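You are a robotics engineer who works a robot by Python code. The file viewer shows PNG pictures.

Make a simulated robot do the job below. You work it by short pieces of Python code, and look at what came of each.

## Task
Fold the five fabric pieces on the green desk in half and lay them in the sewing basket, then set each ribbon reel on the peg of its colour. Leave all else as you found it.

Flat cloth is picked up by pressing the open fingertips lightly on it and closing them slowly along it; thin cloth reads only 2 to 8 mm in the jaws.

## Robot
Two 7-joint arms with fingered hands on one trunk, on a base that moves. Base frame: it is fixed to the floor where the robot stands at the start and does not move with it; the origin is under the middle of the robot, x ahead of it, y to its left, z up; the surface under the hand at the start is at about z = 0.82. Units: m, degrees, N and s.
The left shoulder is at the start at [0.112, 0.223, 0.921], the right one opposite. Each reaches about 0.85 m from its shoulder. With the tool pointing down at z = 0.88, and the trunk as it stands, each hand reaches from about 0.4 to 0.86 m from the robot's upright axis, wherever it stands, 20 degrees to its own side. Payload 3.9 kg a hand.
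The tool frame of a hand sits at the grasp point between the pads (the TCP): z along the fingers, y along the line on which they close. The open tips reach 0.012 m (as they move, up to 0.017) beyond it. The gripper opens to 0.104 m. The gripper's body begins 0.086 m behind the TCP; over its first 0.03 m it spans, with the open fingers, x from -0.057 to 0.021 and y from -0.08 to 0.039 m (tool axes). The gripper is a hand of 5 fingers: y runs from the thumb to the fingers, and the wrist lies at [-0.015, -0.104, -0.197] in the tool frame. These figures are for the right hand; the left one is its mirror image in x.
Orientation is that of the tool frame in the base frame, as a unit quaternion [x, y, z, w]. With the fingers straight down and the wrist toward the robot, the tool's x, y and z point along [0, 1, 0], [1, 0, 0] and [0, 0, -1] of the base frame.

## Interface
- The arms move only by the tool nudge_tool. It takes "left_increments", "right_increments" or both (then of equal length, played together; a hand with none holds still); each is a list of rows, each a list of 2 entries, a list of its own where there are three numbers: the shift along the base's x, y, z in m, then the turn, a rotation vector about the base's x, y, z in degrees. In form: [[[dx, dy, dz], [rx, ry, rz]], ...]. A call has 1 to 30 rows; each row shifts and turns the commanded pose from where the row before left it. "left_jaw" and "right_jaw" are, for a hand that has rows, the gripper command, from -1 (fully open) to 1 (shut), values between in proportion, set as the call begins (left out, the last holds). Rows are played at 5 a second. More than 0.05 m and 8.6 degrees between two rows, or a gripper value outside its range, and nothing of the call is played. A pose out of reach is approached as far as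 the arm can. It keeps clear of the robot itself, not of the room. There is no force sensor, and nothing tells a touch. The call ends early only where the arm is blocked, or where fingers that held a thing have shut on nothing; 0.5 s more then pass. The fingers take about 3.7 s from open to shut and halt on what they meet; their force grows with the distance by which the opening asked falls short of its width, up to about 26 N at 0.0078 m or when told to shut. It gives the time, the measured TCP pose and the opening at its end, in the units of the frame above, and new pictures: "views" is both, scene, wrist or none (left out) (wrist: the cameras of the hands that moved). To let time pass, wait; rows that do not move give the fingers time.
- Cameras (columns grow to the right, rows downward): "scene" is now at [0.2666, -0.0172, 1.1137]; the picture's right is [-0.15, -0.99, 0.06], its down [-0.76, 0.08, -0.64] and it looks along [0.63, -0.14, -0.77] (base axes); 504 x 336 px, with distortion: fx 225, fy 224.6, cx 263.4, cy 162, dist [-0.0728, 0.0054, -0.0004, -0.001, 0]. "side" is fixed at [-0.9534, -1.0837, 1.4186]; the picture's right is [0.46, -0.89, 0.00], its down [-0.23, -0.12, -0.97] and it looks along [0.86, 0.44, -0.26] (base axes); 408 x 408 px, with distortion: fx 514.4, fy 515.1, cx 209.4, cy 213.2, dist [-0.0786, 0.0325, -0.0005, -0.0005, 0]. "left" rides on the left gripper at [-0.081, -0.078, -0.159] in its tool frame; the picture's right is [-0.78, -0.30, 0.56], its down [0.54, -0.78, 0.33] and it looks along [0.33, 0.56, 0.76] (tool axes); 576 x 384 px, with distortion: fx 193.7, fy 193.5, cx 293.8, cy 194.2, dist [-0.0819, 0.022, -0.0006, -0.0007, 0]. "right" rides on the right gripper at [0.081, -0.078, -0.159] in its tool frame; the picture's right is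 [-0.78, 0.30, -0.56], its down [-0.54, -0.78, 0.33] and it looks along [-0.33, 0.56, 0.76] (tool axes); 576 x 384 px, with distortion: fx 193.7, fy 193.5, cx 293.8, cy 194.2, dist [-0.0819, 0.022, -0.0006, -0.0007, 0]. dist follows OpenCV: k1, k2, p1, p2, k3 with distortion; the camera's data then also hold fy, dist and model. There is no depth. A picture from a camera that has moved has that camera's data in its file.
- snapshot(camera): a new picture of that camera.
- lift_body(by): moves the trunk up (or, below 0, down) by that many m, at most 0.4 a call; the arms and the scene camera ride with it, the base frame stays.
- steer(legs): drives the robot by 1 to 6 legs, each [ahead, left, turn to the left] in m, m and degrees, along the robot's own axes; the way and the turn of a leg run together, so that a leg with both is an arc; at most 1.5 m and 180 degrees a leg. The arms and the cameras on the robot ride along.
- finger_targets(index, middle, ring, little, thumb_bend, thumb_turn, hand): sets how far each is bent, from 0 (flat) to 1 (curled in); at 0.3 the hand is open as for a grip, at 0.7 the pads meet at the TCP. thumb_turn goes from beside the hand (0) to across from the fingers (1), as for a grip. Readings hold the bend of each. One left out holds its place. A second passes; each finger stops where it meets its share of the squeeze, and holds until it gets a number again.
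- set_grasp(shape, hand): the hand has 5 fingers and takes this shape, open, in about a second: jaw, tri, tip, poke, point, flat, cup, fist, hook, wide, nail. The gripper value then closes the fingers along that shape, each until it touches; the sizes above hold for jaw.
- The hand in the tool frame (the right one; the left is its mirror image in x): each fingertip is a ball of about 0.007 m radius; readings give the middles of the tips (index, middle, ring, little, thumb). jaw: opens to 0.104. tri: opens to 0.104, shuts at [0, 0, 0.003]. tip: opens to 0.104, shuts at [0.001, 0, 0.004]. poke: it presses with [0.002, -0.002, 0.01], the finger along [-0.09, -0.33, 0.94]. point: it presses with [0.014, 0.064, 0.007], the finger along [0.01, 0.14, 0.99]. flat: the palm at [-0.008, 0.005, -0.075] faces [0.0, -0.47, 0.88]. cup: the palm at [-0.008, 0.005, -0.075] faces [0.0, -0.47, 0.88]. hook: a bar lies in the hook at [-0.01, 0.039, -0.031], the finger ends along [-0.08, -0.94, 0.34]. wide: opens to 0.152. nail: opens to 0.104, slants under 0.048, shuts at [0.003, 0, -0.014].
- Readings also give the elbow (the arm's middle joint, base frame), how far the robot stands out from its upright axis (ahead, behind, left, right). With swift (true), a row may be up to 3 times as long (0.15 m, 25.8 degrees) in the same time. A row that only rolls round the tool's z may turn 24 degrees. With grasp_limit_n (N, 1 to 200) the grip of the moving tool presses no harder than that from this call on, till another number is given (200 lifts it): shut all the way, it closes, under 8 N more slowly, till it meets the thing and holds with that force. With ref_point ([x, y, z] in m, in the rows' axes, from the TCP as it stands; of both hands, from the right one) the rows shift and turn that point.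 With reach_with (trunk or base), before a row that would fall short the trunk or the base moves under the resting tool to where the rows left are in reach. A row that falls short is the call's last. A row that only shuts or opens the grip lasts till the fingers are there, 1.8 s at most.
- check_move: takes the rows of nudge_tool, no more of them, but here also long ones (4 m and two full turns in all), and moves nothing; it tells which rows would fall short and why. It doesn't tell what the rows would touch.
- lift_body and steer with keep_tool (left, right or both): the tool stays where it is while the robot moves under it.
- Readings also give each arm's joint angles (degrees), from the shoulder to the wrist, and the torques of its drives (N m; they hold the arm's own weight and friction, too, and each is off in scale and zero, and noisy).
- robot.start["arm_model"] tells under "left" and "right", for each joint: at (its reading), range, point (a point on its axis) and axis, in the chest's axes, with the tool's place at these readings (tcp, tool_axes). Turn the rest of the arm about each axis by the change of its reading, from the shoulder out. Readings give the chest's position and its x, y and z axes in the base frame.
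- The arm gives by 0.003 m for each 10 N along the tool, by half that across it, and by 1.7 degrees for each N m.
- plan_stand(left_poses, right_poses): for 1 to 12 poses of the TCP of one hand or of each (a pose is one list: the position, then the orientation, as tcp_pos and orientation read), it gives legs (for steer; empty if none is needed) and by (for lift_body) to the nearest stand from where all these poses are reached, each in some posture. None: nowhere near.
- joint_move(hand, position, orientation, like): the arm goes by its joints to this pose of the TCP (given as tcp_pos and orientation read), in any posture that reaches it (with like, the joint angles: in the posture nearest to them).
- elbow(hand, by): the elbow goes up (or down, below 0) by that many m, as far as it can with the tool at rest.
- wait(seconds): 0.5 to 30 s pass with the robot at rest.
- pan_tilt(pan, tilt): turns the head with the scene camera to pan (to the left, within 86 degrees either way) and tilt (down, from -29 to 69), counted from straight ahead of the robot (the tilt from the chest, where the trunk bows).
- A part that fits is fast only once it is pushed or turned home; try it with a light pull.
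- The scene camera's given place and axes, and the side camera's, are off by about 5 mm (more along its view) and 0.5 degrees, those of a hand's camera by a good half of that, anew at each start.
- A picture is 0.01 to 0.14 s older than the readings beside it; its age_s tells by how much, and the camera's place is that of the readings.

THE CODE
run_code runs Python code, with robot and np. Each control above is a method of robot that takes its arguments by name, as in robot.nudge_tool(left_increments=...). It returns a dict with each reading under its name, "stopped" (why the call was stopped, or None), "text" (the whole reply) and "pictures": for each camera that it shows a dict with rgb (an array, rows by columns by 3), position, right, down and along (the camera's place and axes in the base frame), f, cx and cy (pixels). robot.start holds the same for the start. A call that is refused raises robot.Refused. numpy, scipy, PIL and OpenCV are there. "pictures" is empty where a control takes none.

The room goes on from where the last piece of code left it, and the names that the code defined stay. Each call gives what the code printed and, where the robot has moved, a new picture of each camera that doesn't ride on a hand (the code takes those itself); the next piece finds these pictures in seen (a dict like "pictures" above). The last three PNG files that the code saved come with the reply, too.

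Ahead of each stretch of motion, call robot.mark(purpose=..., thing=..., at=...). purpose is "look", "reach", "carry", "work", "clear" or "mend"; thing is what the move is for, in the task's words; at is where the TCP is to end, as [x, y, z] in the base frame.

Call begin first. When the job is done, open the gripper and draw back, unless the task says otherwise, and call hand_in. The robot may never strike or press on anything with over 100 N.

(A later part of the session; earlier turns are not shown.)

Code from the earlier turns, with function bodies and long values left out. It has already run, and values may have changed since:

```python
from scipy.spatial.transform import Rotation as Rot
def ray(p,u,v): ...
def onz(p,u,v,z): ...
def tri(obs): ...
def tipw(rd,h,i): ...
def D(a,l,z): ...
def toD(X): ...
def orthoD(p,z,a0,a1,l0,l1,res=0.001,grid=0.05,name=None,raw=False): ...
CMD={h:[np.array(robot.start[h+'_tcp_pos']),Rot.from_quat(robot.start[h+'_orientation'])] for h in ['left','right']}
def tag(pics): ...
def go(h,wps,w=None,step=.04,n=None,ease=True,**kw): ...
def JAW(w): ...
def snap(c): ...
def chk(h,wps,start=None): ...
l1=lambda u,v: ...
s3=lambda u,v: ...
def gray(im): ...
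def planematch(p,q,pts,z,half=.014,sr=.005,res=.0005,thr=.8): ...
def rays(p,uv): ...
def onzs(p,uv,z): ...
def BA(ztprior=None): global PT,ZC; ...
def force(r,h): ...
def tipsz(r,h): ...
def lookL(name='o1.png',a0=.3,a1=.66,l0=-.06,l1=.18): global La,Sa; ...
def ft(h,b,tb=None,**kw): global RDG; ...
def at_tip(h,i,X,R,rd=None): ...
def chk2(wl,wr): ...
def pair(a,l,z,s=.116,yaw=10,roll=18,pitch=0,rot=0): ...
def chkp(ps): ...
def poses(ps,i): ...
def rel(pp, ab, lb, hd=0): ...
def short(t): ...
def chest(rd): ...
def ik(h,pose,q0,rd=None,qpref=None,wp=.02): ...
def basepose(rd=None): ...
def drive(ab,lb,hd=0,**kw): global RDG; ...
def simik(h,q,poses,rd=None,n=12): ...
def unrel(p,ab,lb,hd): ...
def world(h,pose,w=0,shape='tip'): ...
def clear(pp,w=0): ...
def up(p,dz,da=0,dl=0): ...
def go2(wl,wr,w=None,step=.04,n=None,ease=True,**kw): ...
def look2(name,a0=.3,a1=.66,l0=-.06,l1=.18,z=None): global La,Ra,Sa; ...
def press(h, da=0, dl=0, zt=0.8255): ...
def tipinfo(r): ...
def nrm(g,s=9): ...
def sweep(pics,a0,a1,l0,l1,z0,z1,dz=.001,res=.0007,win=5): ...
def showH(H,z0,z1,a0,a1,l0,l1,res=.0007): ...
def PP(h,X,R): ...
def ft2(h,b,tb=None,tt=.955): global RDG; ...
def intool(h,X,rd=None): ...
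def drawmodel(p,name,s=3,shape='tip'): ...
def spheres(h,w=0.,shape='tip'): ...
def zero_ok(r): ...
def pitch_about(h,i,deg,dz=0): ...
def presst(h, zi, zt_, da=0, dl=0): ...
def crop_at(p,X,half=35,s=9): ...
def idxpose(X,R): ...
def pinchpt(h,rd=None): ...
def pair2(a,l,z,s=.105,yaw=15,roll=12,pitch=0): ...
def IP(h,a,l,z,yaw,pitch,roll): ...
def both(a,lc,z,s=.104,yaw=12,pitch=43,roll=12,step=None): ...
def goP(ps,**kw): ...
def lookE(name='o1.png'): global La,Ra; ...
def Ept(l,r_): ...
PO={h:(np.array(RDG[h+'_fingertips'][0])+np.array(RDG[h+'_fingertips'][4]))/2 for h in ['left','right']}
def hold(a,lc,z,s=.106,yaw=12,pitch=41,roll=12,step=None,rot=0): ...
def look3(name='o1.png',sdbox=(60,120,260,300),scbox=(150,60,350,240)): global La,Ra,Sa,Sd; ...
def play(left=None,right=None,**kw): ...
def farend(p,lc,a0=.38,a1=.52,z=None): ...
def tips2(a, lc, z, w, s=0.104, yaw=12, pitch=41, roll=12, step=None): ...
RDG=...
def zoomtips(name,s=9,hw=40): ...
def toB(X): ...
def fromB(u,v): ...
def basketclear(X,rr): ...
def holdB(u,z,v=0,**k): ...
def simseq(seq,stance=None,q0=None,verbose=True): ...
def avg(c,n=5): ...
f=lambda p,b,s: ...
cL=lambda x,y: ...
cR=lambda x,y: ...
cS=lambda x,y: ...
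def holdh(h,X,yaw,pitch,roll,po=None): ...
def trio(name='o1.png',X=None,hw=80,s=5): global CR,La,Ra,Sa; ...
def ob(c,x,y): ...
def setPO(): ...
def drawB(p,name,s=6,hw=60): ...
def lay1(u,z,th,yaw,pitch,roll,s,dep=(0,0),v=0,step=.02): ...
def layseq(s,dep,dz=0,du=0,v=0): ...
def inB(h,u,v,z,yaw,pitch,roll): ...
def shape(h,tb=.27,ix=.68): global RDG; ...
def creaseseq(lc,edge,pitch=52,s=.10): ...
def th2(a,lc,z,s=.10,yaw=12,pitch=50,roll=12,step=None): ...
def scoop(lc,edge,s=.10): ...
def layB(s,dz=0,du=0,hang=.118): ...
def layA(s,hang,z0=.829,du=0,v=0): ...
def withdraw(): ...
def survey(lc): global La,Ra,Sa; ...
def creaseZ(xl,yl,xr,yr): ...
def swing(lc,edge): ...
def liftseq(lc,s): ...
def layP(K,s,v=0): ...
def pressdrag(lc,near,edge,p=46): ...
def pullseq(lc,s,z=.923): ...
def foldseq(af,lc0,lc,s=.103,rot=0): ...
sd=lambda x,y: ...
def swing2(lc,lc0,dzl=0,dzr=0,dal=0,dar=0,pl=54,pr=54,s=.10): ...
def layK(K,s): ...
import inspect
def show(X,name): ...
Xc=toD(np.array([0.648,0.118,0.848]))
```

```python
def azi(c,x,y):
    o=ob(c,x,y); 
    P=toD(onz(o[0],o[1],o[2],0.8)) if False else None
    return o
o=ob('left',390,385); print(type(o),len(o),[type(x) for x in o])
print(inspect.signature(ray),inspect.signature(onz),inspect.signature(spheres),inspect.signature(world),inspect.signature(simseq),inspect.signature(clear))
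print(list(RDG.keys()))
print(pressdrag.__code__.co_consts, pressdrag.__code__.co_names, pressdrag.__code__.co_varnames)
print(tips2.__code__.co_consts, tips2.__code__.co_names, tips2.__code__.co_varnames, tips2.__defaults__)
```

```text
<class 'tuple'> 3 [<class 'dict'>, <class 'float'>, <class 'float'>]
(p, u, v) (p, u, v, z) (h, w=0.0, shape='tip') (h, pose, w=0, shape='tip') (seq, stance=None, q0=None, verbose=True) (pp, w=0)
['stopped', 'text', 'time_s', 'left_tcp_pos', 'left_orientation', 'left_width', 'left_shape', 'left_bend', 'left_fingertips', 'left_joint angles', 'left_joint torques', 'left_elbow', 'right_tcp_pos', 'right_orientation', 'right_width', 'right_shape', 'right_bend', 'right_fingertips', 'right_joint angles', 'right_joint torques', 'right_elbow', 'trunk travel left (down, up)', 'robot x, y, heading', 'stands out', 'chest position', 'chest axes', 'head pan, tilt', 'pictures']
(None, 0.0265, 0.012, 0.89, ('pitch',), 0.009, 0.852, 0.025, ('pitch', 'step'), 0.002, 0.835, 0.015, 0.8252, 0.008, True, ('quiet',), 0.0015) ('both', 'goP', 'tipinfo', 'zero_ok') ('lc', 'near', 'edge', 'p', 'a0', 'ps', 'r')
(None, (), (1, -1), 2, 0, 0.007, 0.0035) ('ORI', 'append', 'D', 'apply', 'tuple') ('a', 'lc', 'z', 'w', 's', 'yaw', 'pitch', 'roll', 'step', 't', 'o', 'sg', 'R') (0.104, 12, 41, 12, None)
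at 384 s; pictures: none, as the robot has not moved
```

```python
import dis,io,contextlib
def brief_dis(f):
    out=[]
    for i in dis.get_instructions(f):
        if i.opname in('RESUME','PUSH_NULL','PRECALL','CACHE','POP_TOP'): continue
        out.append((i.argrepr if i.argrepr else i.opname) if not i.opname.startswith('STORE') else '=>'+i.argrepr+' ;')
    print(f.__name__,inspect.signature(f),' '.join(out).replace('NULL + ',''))
for f in (pressdrag,both,goP,pullseq,foldseq,swing2,liftseq,layK,withdraw,hold,holdh,ft2,tipinfo,zero_ok,spheres,world): 
    brief_dis(f); print()
def line2(c,x,y):
    p,u,v=ob(c,x,y)
    A=toD(np.array(p['position']));B=toD(onz(p,u,v,0.6)); d=(B-A)[:2]; return A[:2],d/np.linalg.norm(d)
def isect(L):
    M=np.zeros((2,2));b=np.zeros(2)
    for A,d in L:
        Pm=np.eye(2)-np.outer(d,d);M+=Pm;b+=Pm@A
    return np.linalg.solve(M,b)
print('front-left',isect([line2('left',388,400),line2('right',1078,592)]))
print('front-right',isect([line2('left',455,300),line2('right',1190,668)]))
```

```text
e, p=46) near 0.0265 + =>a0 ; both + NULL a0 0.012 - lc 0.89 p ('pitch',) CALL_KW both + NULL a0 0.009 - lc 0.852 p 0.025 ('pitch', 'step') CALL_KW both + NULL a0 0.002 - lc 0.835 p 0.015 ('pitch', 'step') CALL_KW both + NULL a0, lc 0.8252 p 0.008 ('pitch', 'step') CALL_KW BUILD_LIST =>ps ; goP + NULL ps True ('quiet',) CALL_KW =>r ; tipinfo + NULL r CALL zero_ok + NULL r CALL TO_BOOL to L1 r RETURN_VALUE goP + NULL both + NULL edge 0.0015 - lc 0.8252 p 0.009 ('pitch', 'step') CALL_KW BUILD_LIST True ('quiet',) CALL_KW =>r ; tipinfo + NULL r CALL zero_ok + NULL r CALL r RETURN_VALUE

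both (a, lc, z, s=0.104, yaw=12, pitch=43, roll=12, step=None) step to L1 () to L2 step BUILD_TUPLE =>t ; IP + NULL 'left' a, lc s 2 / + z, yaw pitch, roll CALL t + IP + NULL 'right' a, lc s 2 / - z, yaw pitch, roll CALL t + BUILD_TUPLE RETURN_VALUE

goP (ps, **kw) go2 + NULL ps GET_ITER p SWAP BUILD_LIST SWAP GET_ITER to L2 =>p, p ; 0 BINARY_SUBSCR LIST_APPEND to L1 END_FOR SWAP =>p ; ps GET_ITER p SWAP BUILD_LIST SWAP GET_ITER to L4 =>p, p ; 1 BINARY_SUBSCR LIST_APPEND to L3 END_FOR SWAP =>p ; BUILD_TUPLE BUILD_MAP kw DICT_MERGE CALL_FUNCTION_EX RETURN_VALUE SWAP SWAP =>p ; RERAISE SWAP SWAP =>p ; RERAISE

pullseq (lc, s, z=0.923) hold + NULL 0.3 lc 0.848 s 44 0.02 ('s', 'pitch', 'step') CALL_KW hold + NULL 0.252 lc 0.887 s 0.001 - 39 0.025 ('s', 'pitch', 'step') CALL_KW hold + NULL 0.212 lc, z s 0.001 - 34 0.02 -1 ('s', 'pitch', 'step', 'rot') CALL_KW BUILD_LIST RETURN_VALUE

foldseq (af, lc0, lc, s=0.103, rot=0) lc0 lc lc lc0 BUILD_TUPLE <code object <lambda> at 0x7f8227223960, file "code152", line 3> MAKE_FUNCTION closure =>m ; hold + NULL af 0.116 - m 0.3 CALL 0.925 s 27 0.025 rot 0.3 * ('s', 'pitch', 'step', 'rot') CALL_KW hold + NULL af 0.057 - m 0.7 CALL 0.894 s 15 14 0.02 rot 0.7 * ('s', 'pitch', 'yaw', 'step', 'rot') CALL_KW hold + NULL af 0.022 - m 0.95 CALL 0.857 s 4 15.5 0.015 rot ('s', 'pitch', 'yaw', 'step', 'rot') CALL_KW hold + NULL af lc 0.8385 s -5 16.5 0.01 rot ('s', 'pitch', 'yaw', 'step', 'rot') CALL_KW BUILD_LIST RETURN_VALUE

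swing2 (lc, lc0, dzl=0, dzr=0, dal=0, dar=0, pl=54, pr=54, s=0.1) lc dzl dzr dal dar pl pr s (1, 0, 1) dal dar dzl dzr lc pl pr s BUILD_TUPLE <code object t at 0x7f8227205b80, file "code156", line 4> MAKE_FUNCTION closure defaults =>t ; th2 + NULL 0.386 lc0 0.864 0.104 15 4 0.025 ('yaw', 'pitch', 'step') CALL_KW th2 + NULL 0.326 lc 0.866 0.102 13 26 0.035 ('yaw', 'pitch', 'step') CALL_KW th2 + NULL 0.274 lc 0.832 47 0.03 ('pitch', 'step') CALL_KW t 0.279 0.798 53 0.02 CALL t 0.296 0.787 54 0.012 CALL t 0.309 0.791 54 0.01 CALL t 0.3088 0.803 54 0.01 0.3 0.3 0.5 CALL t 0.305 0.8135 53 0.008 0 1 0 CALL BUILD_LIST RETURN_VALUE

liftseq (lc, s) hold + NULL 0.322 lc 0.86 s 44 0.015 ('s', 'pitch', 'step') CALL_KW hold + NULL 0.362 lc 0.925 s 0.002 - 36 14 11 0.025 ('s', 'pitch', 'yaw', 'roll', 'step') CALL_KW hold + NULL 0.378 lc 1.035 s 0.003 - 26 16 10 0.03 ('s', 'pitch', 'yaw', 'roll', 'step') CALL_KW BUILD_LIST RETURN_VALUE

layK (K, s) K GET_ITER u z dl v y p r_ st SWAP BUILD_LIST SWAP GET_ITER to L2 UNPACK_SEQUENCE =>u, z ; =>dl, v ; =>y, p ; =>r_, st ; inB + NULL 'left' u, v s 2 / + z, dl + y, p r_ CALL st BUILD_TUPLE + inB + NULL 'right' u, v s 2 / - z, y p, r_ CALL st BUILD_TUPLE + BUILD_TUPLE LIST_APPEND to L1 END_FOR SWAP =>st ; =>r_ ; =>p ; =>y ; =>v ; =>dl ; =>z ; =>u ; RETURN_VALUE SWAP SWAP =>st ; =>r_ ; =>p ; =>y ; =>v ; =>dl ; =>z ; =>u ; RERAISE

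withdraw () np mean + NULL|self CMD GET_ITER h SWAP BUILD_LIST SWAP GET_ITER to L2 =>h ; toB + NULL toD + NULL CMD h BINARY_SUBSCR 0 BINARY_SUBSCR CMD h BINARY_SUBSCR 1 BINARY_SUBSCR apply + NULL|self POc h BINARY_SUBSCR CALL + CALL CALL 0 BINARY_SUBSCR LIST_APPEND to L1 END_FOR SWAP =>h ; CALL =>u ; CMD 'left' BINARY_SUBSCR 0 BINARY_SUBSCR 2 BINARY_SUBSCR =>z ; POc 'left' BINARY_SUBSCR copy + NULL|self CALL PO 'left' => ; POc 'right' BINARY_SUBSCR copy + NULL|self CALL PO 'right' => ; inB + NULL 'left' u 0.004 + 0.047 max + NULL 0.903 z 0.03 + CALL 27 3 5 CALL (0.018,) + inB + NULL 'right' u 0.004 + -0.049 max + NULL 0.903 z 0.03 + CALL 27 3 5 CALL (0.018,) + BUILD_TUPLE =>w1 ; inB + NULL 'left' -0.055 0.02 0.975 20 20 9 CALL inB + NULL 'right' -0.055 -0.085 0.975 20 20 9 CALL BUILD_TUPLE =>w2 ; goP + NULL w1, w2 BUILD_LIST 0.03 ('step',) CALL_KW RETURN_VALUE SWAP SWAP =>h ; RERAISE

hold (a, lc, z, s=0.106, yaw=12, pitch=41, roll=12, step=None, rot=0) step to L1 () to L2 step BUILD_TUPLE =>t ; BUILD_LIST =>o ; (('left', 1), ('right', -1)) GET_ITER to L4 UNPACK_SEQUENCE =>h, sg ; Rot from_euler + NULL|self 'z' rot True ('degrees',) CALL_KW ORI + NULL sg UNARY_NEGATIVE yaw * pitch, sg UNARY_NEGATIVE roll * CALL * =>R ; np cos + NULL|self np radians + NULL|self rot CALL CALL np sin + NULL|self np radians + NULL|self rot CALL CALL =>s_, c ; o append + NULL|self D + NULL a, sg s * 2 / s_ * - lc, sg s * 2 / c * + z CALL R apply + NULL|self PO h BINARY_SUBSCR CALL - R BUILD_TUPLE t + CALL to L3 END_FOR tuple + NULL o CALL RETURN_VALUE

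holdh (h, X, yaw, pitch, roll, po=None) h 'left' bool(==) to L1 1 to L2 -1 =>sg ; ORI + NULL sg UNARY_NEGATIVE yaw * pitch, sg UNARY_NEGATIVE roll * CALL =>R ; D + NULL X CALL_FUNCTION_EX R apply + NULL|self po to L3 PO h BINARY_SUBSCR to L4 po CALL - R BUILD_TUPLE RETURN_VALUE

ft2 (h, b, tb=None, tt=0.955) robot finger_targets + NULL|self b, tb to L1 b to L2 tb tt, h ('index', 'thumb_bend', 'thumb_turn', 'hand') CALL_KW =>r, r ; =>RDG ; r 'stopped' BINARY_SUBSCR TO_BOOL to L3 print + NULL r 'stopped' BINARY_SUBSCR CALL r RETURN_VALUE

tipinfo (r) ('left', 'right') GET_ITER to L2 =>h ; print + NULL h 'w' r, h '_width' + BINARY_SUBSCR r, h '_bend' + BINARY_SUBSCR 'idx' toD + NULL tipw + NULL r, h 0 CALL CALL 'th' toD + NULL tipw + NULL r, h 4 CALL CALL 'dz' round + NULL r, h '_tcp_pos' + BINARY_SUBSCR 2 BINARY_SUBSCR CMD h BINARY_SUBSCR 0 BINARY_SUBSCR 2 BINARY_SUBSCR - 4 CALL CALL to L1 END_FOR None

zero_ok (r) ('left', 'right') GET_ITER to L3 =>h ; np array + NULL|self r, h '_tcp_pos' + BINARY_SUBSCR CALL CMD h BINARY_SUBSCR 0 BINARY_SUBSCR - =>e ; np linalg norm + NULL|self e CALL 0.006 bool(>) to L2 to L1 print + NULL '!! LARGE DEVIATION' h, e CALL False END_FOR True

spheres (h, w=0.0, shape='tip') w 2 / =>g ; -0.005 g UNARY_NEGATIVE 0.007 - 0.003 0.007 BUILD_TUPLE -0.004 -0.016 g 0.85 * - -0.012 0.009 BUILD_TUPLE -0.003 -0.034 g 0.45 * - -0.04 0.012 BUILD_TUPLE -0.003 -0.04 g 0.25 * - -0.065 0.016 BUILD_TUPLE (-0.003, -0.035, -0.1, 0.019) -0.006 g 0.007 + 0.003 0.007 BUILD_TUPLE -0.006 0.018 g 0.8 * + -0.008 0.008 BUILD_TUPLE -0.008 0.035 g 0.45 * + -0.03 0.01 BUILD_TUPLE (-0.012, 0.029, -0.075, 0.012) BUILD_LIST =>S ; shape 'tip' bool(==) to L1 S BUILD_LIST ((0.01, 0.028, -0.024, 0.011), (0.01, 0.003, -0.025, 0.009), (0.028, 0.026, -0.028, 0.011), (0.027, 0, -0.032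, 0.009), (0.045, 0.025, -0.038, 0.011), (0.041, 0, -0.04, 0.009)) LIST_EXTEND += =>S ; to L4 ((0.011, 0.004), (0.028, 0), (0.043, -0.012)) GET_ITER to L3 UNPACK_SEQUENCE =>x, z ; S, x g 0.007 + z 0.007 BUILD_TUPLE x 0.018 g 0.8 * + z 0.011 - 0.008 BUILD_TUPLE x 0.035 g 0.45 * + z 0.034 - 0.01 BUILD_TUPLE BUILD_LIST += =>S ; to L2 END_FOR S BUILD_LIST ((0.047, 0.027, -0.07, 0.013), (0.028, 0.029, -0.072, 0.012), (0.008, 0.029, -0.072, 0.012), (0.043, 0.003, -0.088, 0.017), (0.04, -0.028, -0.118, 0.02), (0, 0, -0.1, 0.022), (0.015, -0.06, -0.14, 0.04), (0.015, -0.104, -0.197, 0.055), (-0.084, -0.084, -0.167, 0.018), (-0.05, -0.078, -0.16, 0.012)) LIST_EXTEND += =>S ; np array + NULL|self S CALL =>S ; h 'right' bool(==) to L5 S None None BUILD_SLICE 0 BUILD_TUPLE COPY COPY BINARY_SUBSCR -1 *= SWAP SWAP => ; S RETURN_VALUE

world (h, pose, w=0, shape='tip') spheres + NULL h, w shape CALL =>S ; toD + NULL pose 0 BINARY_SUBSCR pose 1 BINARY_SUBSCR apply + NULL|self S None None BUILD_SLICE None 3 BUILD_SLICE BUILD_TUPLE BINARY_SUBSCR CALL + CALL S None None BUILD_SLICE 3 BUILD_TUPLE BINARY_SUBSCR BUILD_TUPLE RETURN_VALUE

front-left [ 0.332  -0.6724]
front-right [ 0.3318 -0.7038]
at 384 s; pictures: none, as the robot has not moved
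```

```python
brief_dis(IP); brief_dis(tipw)
print(RDG['right_fingertips'],RDG['left_fingertips'],RDG['right_bend'],RDG['left_bend'])
LC=-.618
for a0,p in ((.366,46),(.366,44),(.323,46)):
  pp=both(a0,LC,.8252,s=.100,pitch=p)
  for h,w in zip(('left','right'),pp):
    T=np.array(RDG[h+'_fingertips'])
    print(a0,p,h,np.round([toD(w[0]+w[1].apply(t)) for t in T],4).tolist())
```

```text
IP (h, a, l, z, yaw, pitch, roll) h 'left' bool(==) to L1 -1 to L2 1 =>s ; ORI + NULL s, yaw * pitch, s roll * CALL =>R ; D + NULL a, l z CALL R apply + NULL|self FI h BINARY_SUBSCR CALL - R BUILD_TUPLE RETURN_VALUE
tipw (rd, h, i) np array + NULL|self rd, h '_tcp_pos' + BINARY_SUBSCR CALL Rot from_quat + NULL|self rd, h '_orientation' + BINARY_SUBSCR CALL apply + NULL|self rd, h '_fingertips' + BINARY_SUBSCR i BINARY_SUBSCR CALL + RETURN_VALUE
[[0.0061, 0.0092, 0.0043], [-0.0101, -0.0065, -0.0571], [-0.0249, -0.0107, -0.0617], [-0.036, -0.0092, -0.0668], [0.0071, -0.062, 0.0014]] [[-0.0059, 0.0094, 0.0042], [0.01, -0.0069, -0.0567], [0.025, -0.01, -0.0625], [0.0372, -0.0094, -0.0672], [-0.0071, -0.0628, 0.0006]] [0.69, 1.0, 1.0, 1.0, 0.35, 0.94] [0.68, 1.0, 1.0, 1.0, 0.34, 0.94]
0.366 46 left [[0.3666, -0.5681, 0.8252], [0.3218, -0.5297, 0.8526], [0.3212, -0.5134, 0.8521], [0.3228, -0.5005, 0.854], [0.3148, -0.5575, 0.7759]]
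0.366 46 right [[0.3664, -0.6677, 0.825], [0.3218, -0.7064, 0.8531], [0.3212, -0.7224, 0.8511], [0.3228, -0.7342, 0.854], [0.3158, -0.6781, 0.7759]]
0.366 44 left [[0.3666, -0.5681, 0.8252], [0.3227, -0.5299, 0.8543], [0.3221, -0.5136, 0.854], [0.3238, -0.5007, 0.8559], [0.3131, -0.5572, 0.7777]]
0.366 44 right [[0.3664, -0.6677, 0.825], [0.3228, -0.7062, 0.8549], [0.3221, -0.7222, 0.853], [0.3238, -0.734, 0.856], [0.3142, -0.6784, 0.7777]]
0.323 46 left [[0.3236, -0.5681, 0.8252], [0.2788, -0.5297, 0.8526], [0.2782, -0.5134, 0.8521], [0.2798, -0.5005, 0.854], [0.2718, -0.5575, 0.7759]]
0.323 46 right [[0.3234, -0.6677, 0.825], [0.2788, -0.7064, 0.8531], [0.2782, -0.7224, 0.8511], [0.2798, -0.7342, 0.854], [0.2728, -0.6781, 0.7759]]
at 384 s; pictures: none, as the robot has not moved
```

```python
LC=-.618; S0=.101
def pressdrag2(lc,a0,aend,s,p=46):
    ps=[both(a0-.012,lc,.89,s=s,pitch=p),both(a0-.009,lc,.852,s=s,pitch=p,step=.025),both(a0-.002,lc,.835,s=s,pitch=p,step=.015),both(a0,lc,.8252,s=s,pitch=p,step=.008)]
    print('clear',[np.round(clear(x,.055),4) if np.isscalar(clear(x,.055)) else clear(x,.055) for x in ps[:1]])
    r=goP(ps,quiet=True); tipinfo(r)
    if not zero_ok(r): return r
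    robot.mark(purpose='work',thing='red fabric piece',at=[float(x) for x in D(aend,lc,.825)])
    r=goP([both(aend,lc,.8252,s=s,pitch=p,step=.009)],quiet=True); tipinfo(r); zero_ok(r)
    return r
print(clear(both(.366,LC,.8252,s=S0,pitch=46),.055))
simseq([both(.354,LC,.89,s=S0,pitch=46),both(.366,LC,.8252,s=S0,pitch=46),both(.3228,LC,.8252,s=S0,pitch=46)])
r=pressdrag2(LC,.366,.3228,S0)
trio('o1.png',(.31,LC,.81),hw=100,s=4)
```

```text
hands 0.067 (23, 23) basket L 0.689(18) R 0.851(5) low 0.792 wall 0.378
 l q[21, 26, -38, 111, -14, -32, 53] e0.000 el[-0.06, -0.26, 0.87] lamp1.06 r q[33, 36, -55, 111, -26, -37, 78] e0.000 el[-0.02, -1.02, 0.92] | hands 0.067 (23, 23) basket L 0.696(18) R 0.862(5) low 0.873 wall 0.400
 l q[17, 21, -35, 99, -22, -20, 55] e0.000 el[-0.08, -0.29, 0.85] lamp1.09 r q[26, 30, -51, 99, -39, -27, 85] e0.000 el[-0.04, -0.99, 0.89] | hands 0.067 (23, 23) basket L 0.689(18) R 0.859(5) low 0.809 wall 0.388
 l q[9, 22, -34, 107, -25, -22, 54] e0.000 el[-0.12, -0.28, 0.85] lamp1.10 r q[20, 33, -51, 107, -42, -31, 85] e0.000 el[-0.07, -1.01, 0.89] | hands 0.067 (23, 23) basket L 0.704(15) R 0.870(5) low 0.809 wall 0.431
Traceback (most recent call last):
  File "code172", line 12, in <module>
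    r=pressdrag2(LC,.366,.3228,S0)
  File "code172", line 4, in pressdrag2
    print('clear',[np.round(clear(x,.055),4) if np.isscalar(clear(x,.055)) else clear(x,.055) for x in ps[:1]])
                   ~~~~~~~~^^^^^^^^^^^^^^^^^
numpy._core._exceptions._UFuncNoLoopError: ufunc 'multiply' did not contain a loop with signature matching types (dtype('<U71'), dtype('float64')) -> None
at 384 s; pictures: none, as the robot has not moved
```

```python
def pressdrag2(lc,a0,aend,s,p=46):
    ps=[both(a0-.012,lc,.89,s=s,pitch=p),both(a0-.009,lc,.852,s=s,pitch=p,step=.025),both(a0-.002,lc,.835,s=s,pitch=p,step=.015),both(a0,lc,.8252,s=s,pitch=p,step=.008)]
    r=goP(ps,quiet=True); tipinfo(r)
    if not zero_ok(r): return r
    robot.mark(purpose='work',thing='red fabric piece',at=[float(x) for x in D(aend,lc,.825)])
    r=goP([both(aend,lc,.8252,s=s,pitch=p,step=.009)],quiet=True); tipinfo(r); zero_ok(r)
    return r
for h in ('left','right'):
    print(h,np.round(toD(tipw(RDG,h,4)),3),np.round(toD(tipw(RDG,h,0)),3))
# the thumbs' path on the way down
p0=(CMD['left'],CMD['right']); p1=both(.354,LC,.89,s=S0,pitch=46)
from scipy.spatial.transform import Slerp
for k,h in enumerate(('left','right')):
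    sl=Slerp([0,1],Rot.concatenate([p0[k][1],p1[k][1]]))
    print(h,[np.round(toD(p0[k][0]*(1-t)+p1[k][0]*t+sl(t).apply(RDG[h+'_fingertips'][4])),3).tolist() for t in (0,.25,.5,.75,1)])
```

```text
left [ 0.363 -0.51   0.956] [ 0.426 -0.54   0.978]
right [ 0.35  -0.654  0.956] [ 0.416 -0.638  0.978]
left [[0.363, -0.51, 0.956], [0.347, -0.522, 0.927], [0.331, -0.534, 0.897], [0.317, -0.545, 0.869], [0.303, -0.557, 0.841]]
right [[0.35, -0.654, 0.956], [0.338, -0.661, 0.926], [0.326, -0.667, 0.897], [0.315, -0.673, 0.869], [0.304, -0.679, 0.841]]
at 384 s; pictures: none, as the robot has not moved
```

```python
r=pressdrag2(LC,.366,.3228,S0)
trio('o1.png',(.31,LC,.81),hw=100,s=4)
```

```text
left w 0.0581 [0.68, 1.0, 1.0, 1.0, 0.34, 0.94] idx [ 0.3651 -0.568   0.8263] th [ 0.3136 -0.5574  0.7767] dz 0.0011
right w 0.0571 [0.68, 1.0, 1.0, 1.0, 0.35, 0.94] idx [ 0.3651 -0.6685  0.8269] th [ 0.3142 -0.6791  0.7772] dz 0.0013
left w 0.0585 [0.67, 1.0, 1.0, 1.0, 0.34, 0.94] idx [ 0.3233 -0.5681  0.8267] th [ 0.2712 -0.5572  0.7763] dz 0.0007
right w 0.0581 [0.67, 1.0, 1.0, 1.0, 0.35, 0.94] idx [ 0.3242 -0.667   0.828 ] th [ 0.2725 -0.6782  0.7764] dz 0.0006
at 389 s; pictures: scene, side, o1.png, o1s.png
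```

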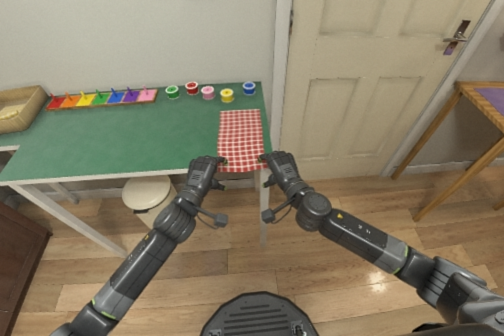

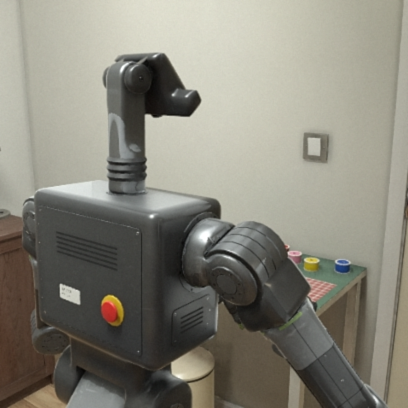

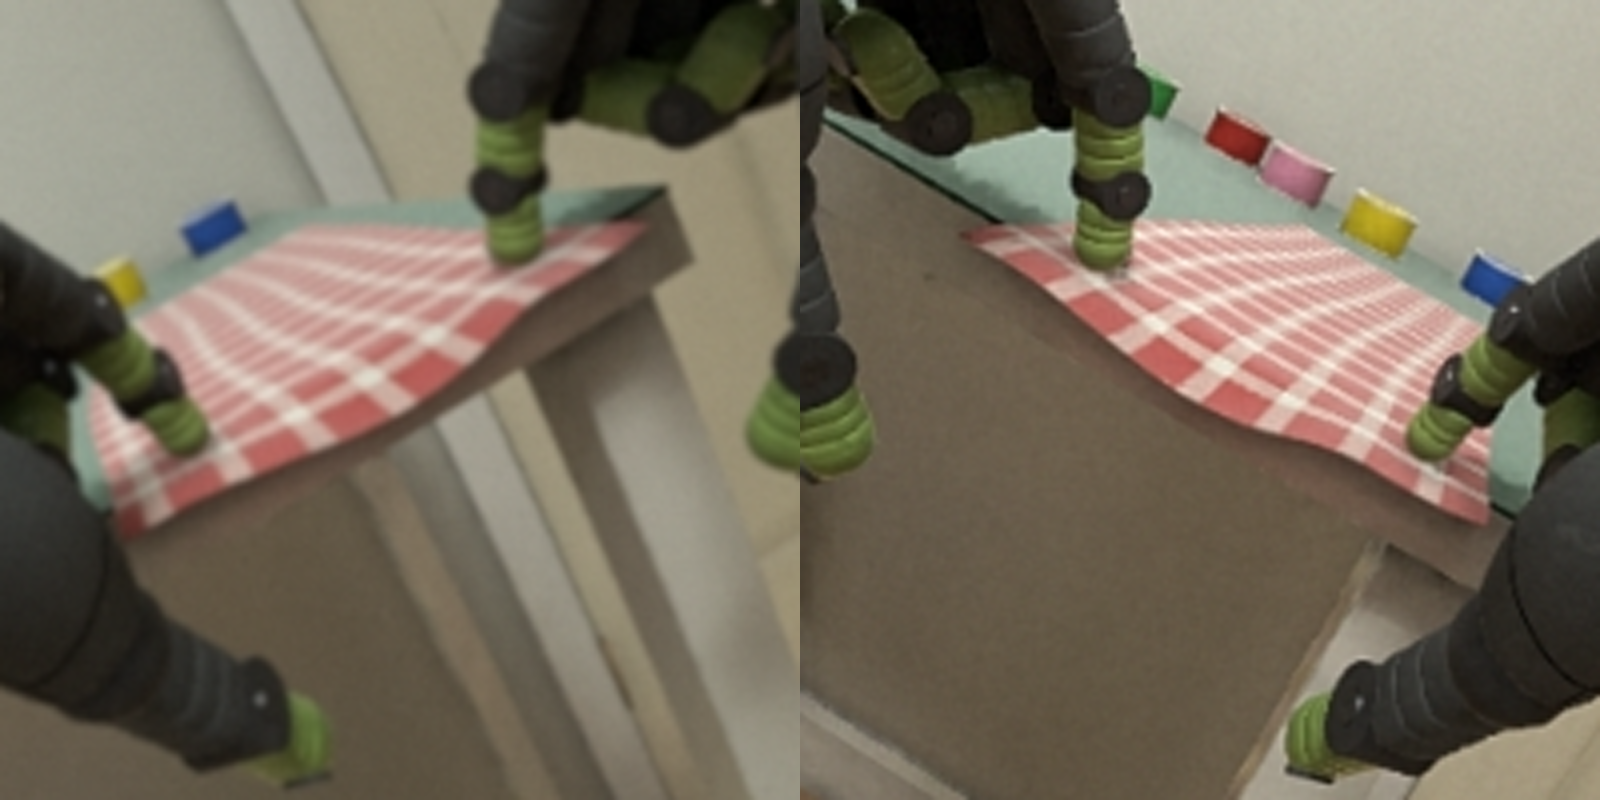

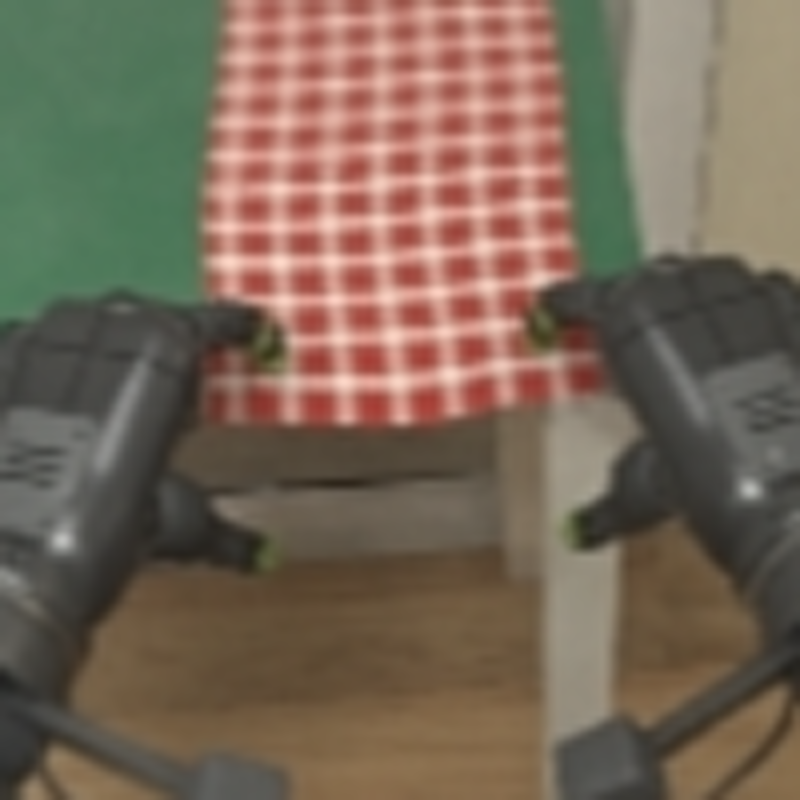

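```python
for nm,(pl,pr) in {'Lc':((125,540),(963,237)),'Rc':((650,225),(1487,522))}.items():
    X,e=tri([ob('left',*pl),ob('right',*pr)]); print(nm,toD(X),e)
r=ft2('right',.68,.77); r=ft2('left',.68,.77); tipinfo(r)
trio('o1.png',(.31,LC,.81),hw=100,s=4)
```

```text
Lc [ 0.3088 -0.5444  0.816 ] [0.0005, 0.0005]
Rc [ 0.3044 -0.691   0.8206] [0.0014, 0.0014]
left w 0.0 [0.64, 1.0, 1.0, 1.0, 0.75, 0.99] idx [ 0.3263 -0.5679  0.827 ] th [ 0.3153 -0.5658  0.8208] dz -0.0006
right w 0.0 [0.64, 1.0, 1.0, 1.0, 0.74, 0.99] idx [ 0.327  -0.6664  0.8269] th [ 0.3137 -0.6692  0.8212] dz -0.0003
at 392 s; pictures: scene, side, o1.png, o1s.png
```

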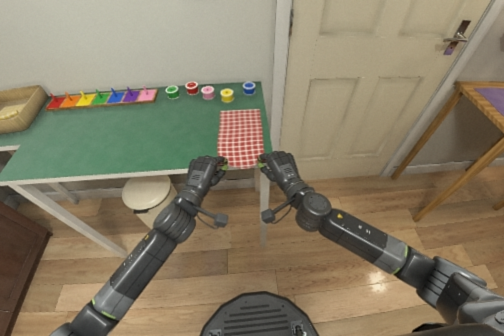

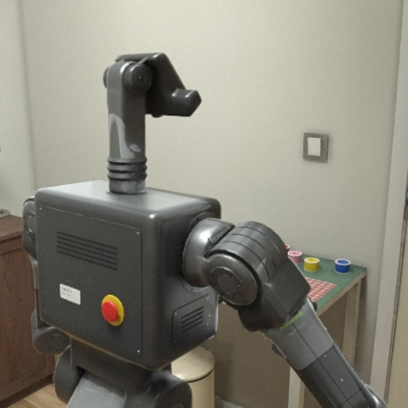

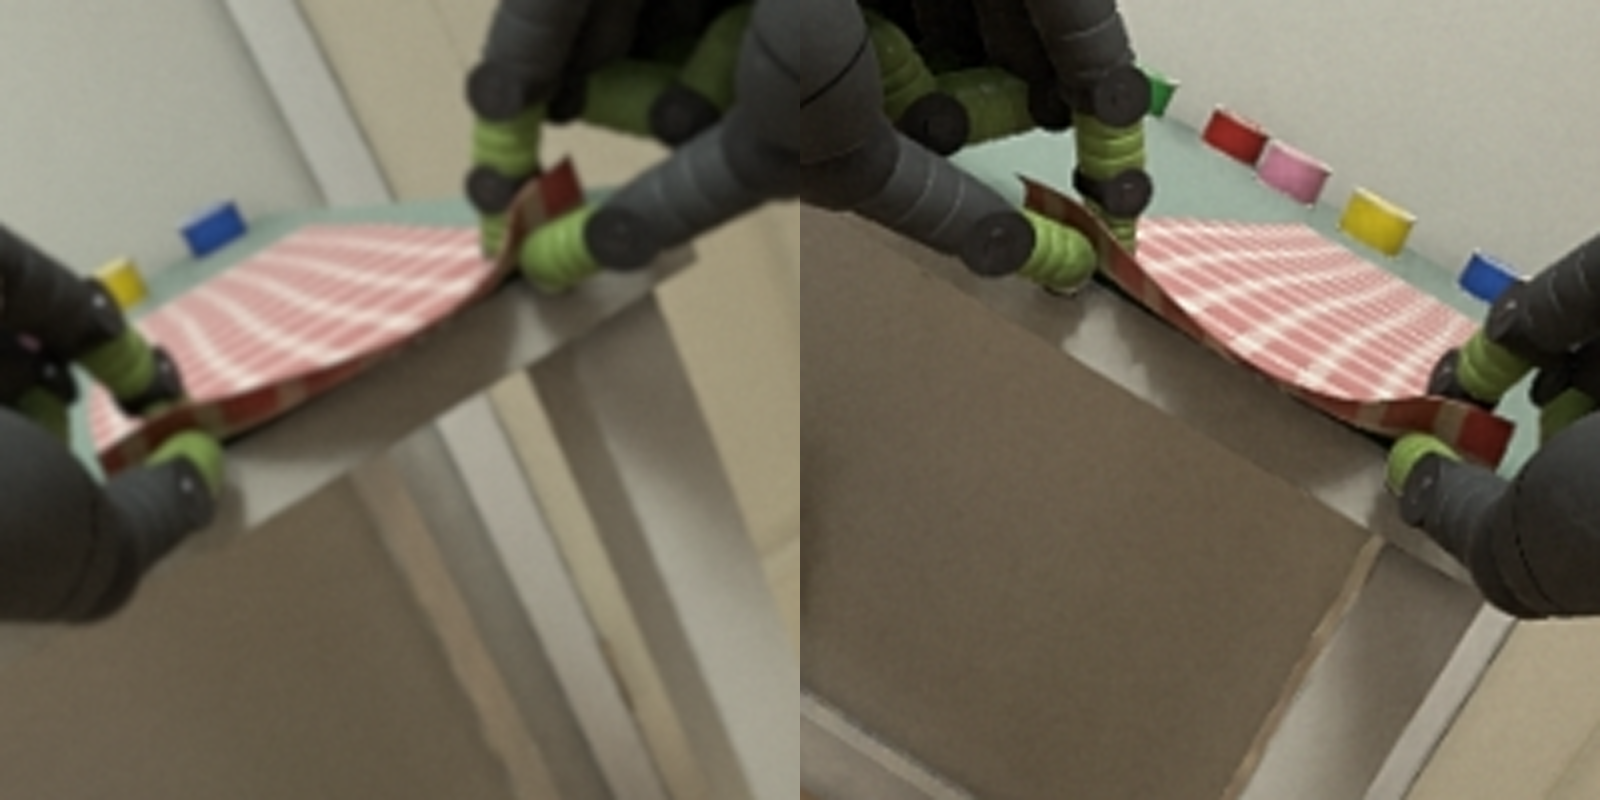

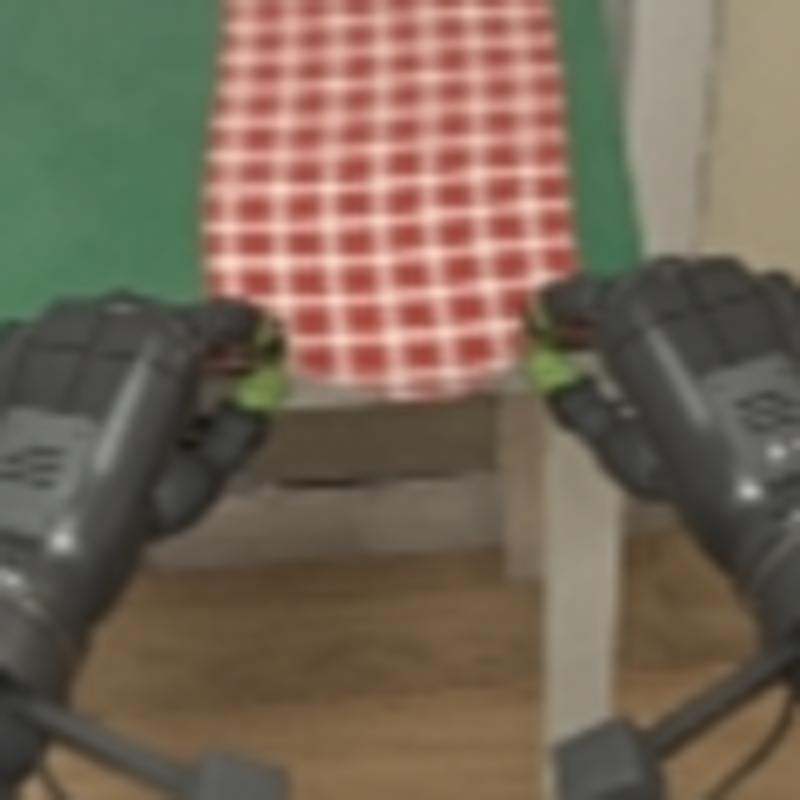

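```python
setPO(); print(PO)
robot.mark(purpose='work',thing='red fabric piece',at=[float(x) for x in D(.212,LC,.923)])
seq=pullseq(LC,.100)
r=goP(seq,quiet=True); tipinfo(r); zero_ok(r)
Sa=avg('scene',4)
print(farend(Sa,LC))
orthoD(Sa,ZC,.26,.52,LC-.11,LC+.11,.0004,.02,'o2.png')
trio('o1.png',(.27,LC,.86),hw=130,s=3)
```

```text
{'left': array([-0.0065,  0.0071,  0.0029]), 'right': array([0.0068, 0.0067, 0.0027])}
left w 0.0 [0.64, 1.0, 1.0, 1.0, 0.74, 0.99] idx [ 0.2194 -0.5695  0.9242] th [ 0.2074 -0.5669  0.9205] dz -0.0006
right w 0.0 [0.64, 1.0, 1.0, 1.0, 0.75, 0.99] idx [ 0.2183 -0.6644  0.9237] th [ 0.2048 -0.6677  0.9213] dz -0.0009
[np.float64(0.4315), np.float64(0.433), np.float64(0.434)]
at 396 s; pictures: scene, side, o2.png, o1.png, o1s.png
```

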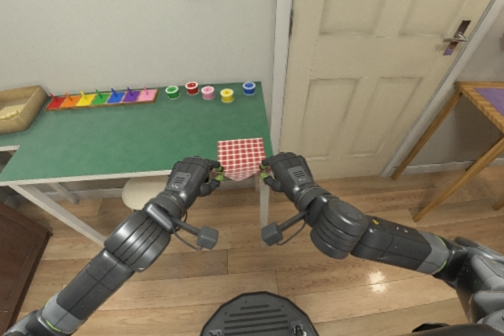

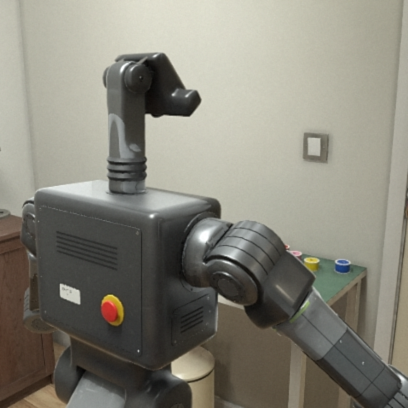

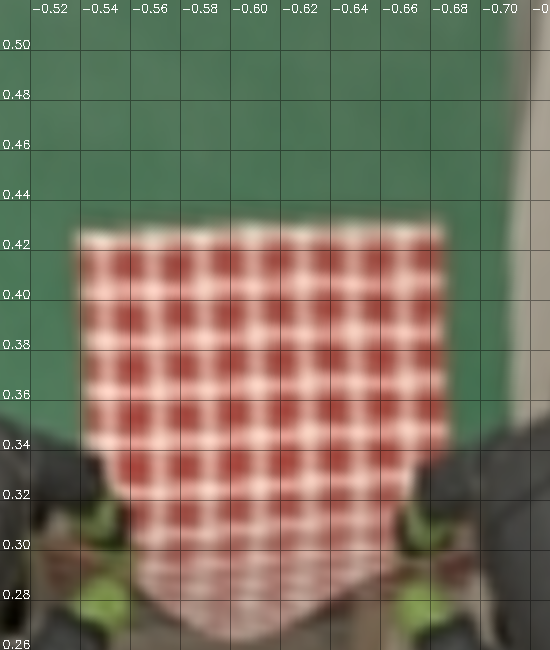

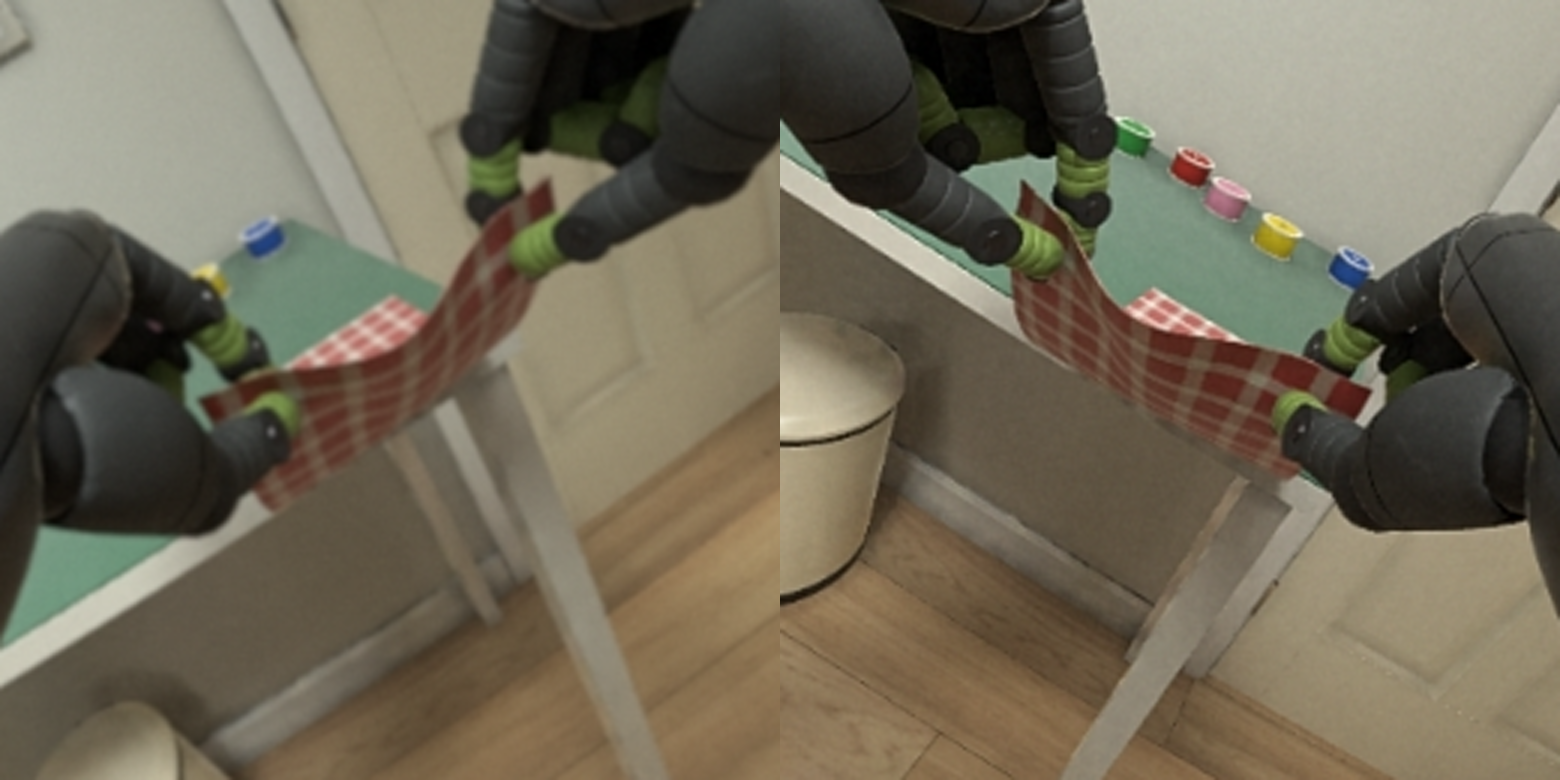

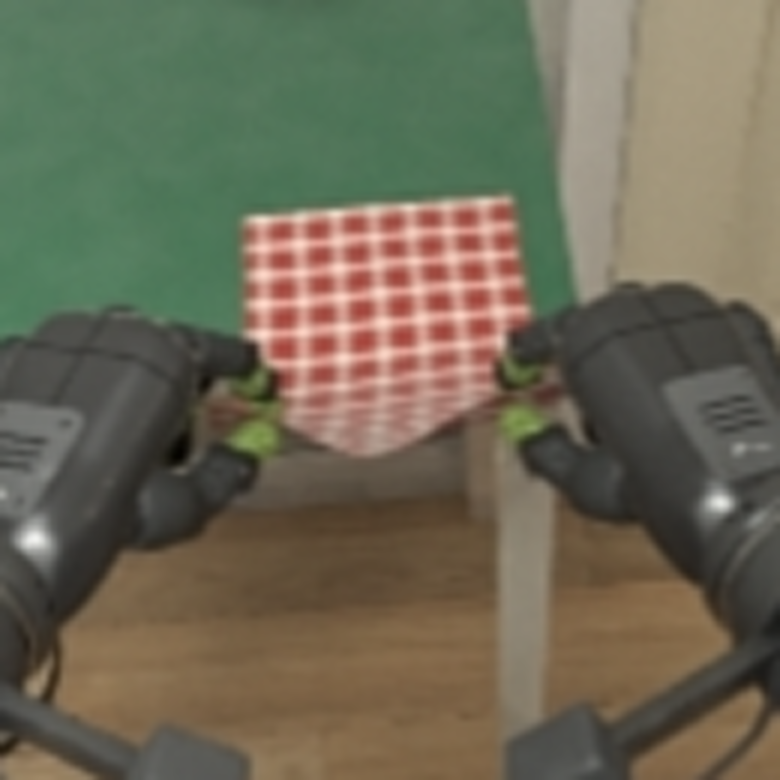

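```python
for nm,(pl,pr) in {'Lc':((198,400),(1022,179)),'Rc':((551,177),(1372,390))}.items():
    X,e=tri([ob('left',*pl),ob('right',*pr)]); print(nm,toD(X),e)
for h in ('left','right'): print(h,(toD(tipw(RDG,h,0))+toD(tipw(RDG,h,4)))/2)
trio('o1.png',(.212,LC,.925),hw=85,s=5)
```

```text
Lc [ 0.2149 -0.5496  0.9381] [0.0007, 0.0007]
Rc [ 0.2096 -0.6858  0.9402] [0.0014, 0.0014]
left [ 0.2134 -0.5682  0.9224]
right [ 0.2116 -0.6661  0.9225]
at 398 s; pictures: o1.png, o1s.png
```

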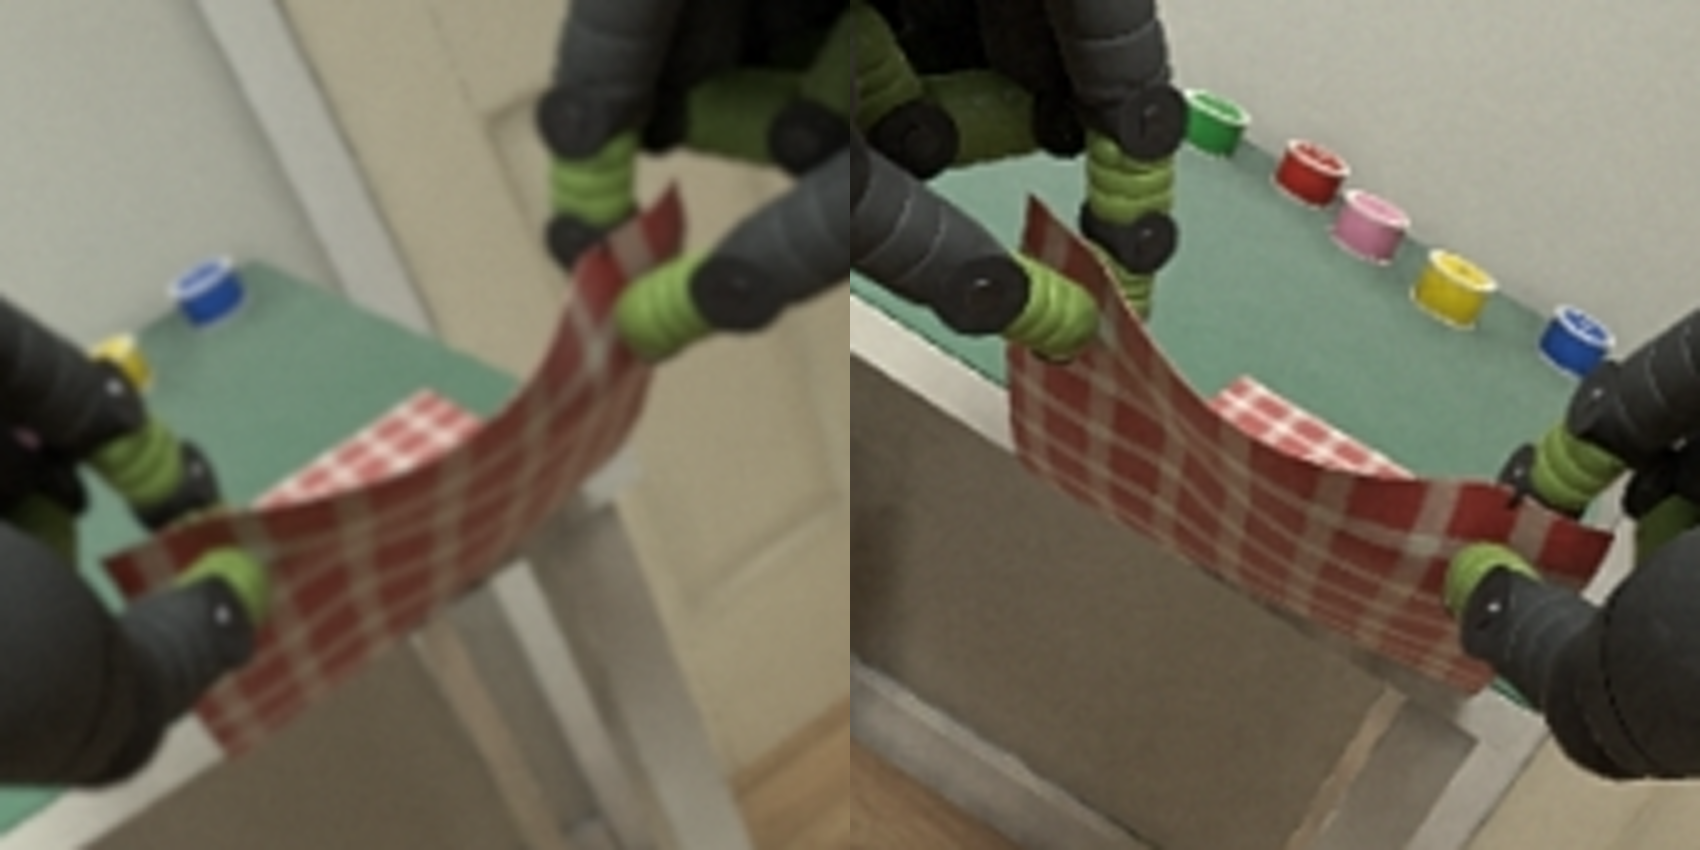

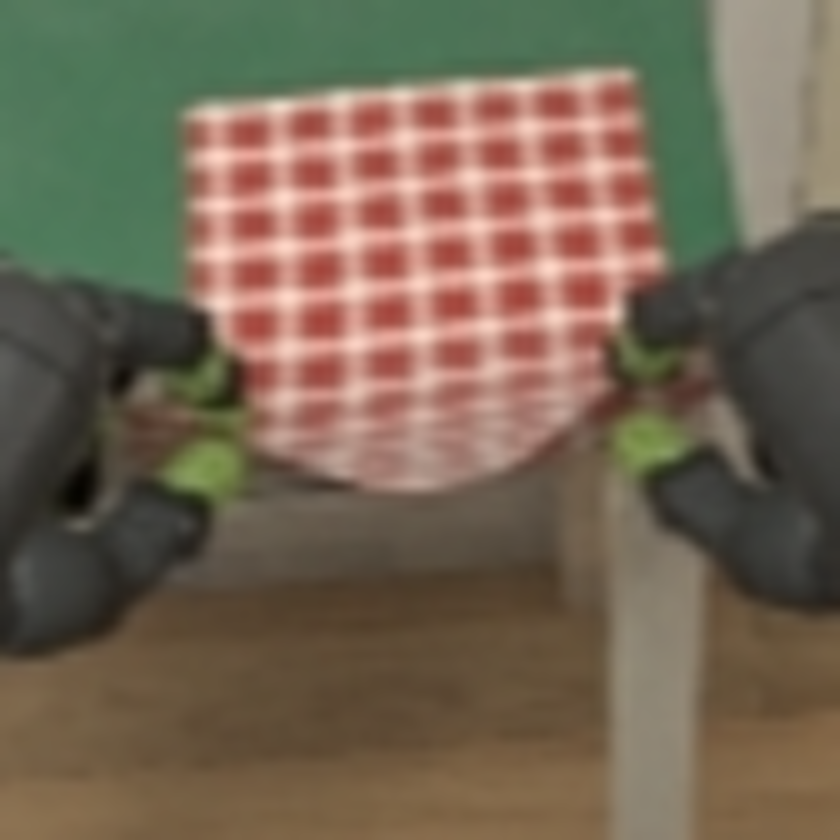

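```python
LF=-.6138
robot.mark(purpose='work',thing='red fabric piece',at=[float(x) for x in D(.411,LF,.8385)])
seq=foldseq(.411,LC,LF,s=.1005,rot=1.3)
print(clear(seq[-1],0))
r=goP(seq,quiet=True); tipinfo(r); zero_ok(r)
Sa=avg('scene',4)
orthoD(Sa,ZC,.26,.52,LC-.11,LC+.11,.0004,.02,'o2.png')
trio('o1.png',(.385,LC,.83),hw=130,s=3)
```

```text
hands 0.030 (23, 23) basket L 0.654(22) R 0.832(7) low 0.845 wall 0.298
left w 0.0 [0.64, 1.0, 1.0, 1.0, 0.74, 0.99] idx [ 0.417  -0.5654  0.8361] th [ 0.4051 -0.5615  0.8434] dz 0.0001
right w 0.0 [0.64, 1.0, 1.0, 1.0, 0.75, 0.99] idx [ 0.4195 -0.6606  0.834 ] th [ 0.4092 -0.6641  0.8416] dz -0.001
at 403 s; pictures: scene, side, o2.png, o1.png, o1s.png
```

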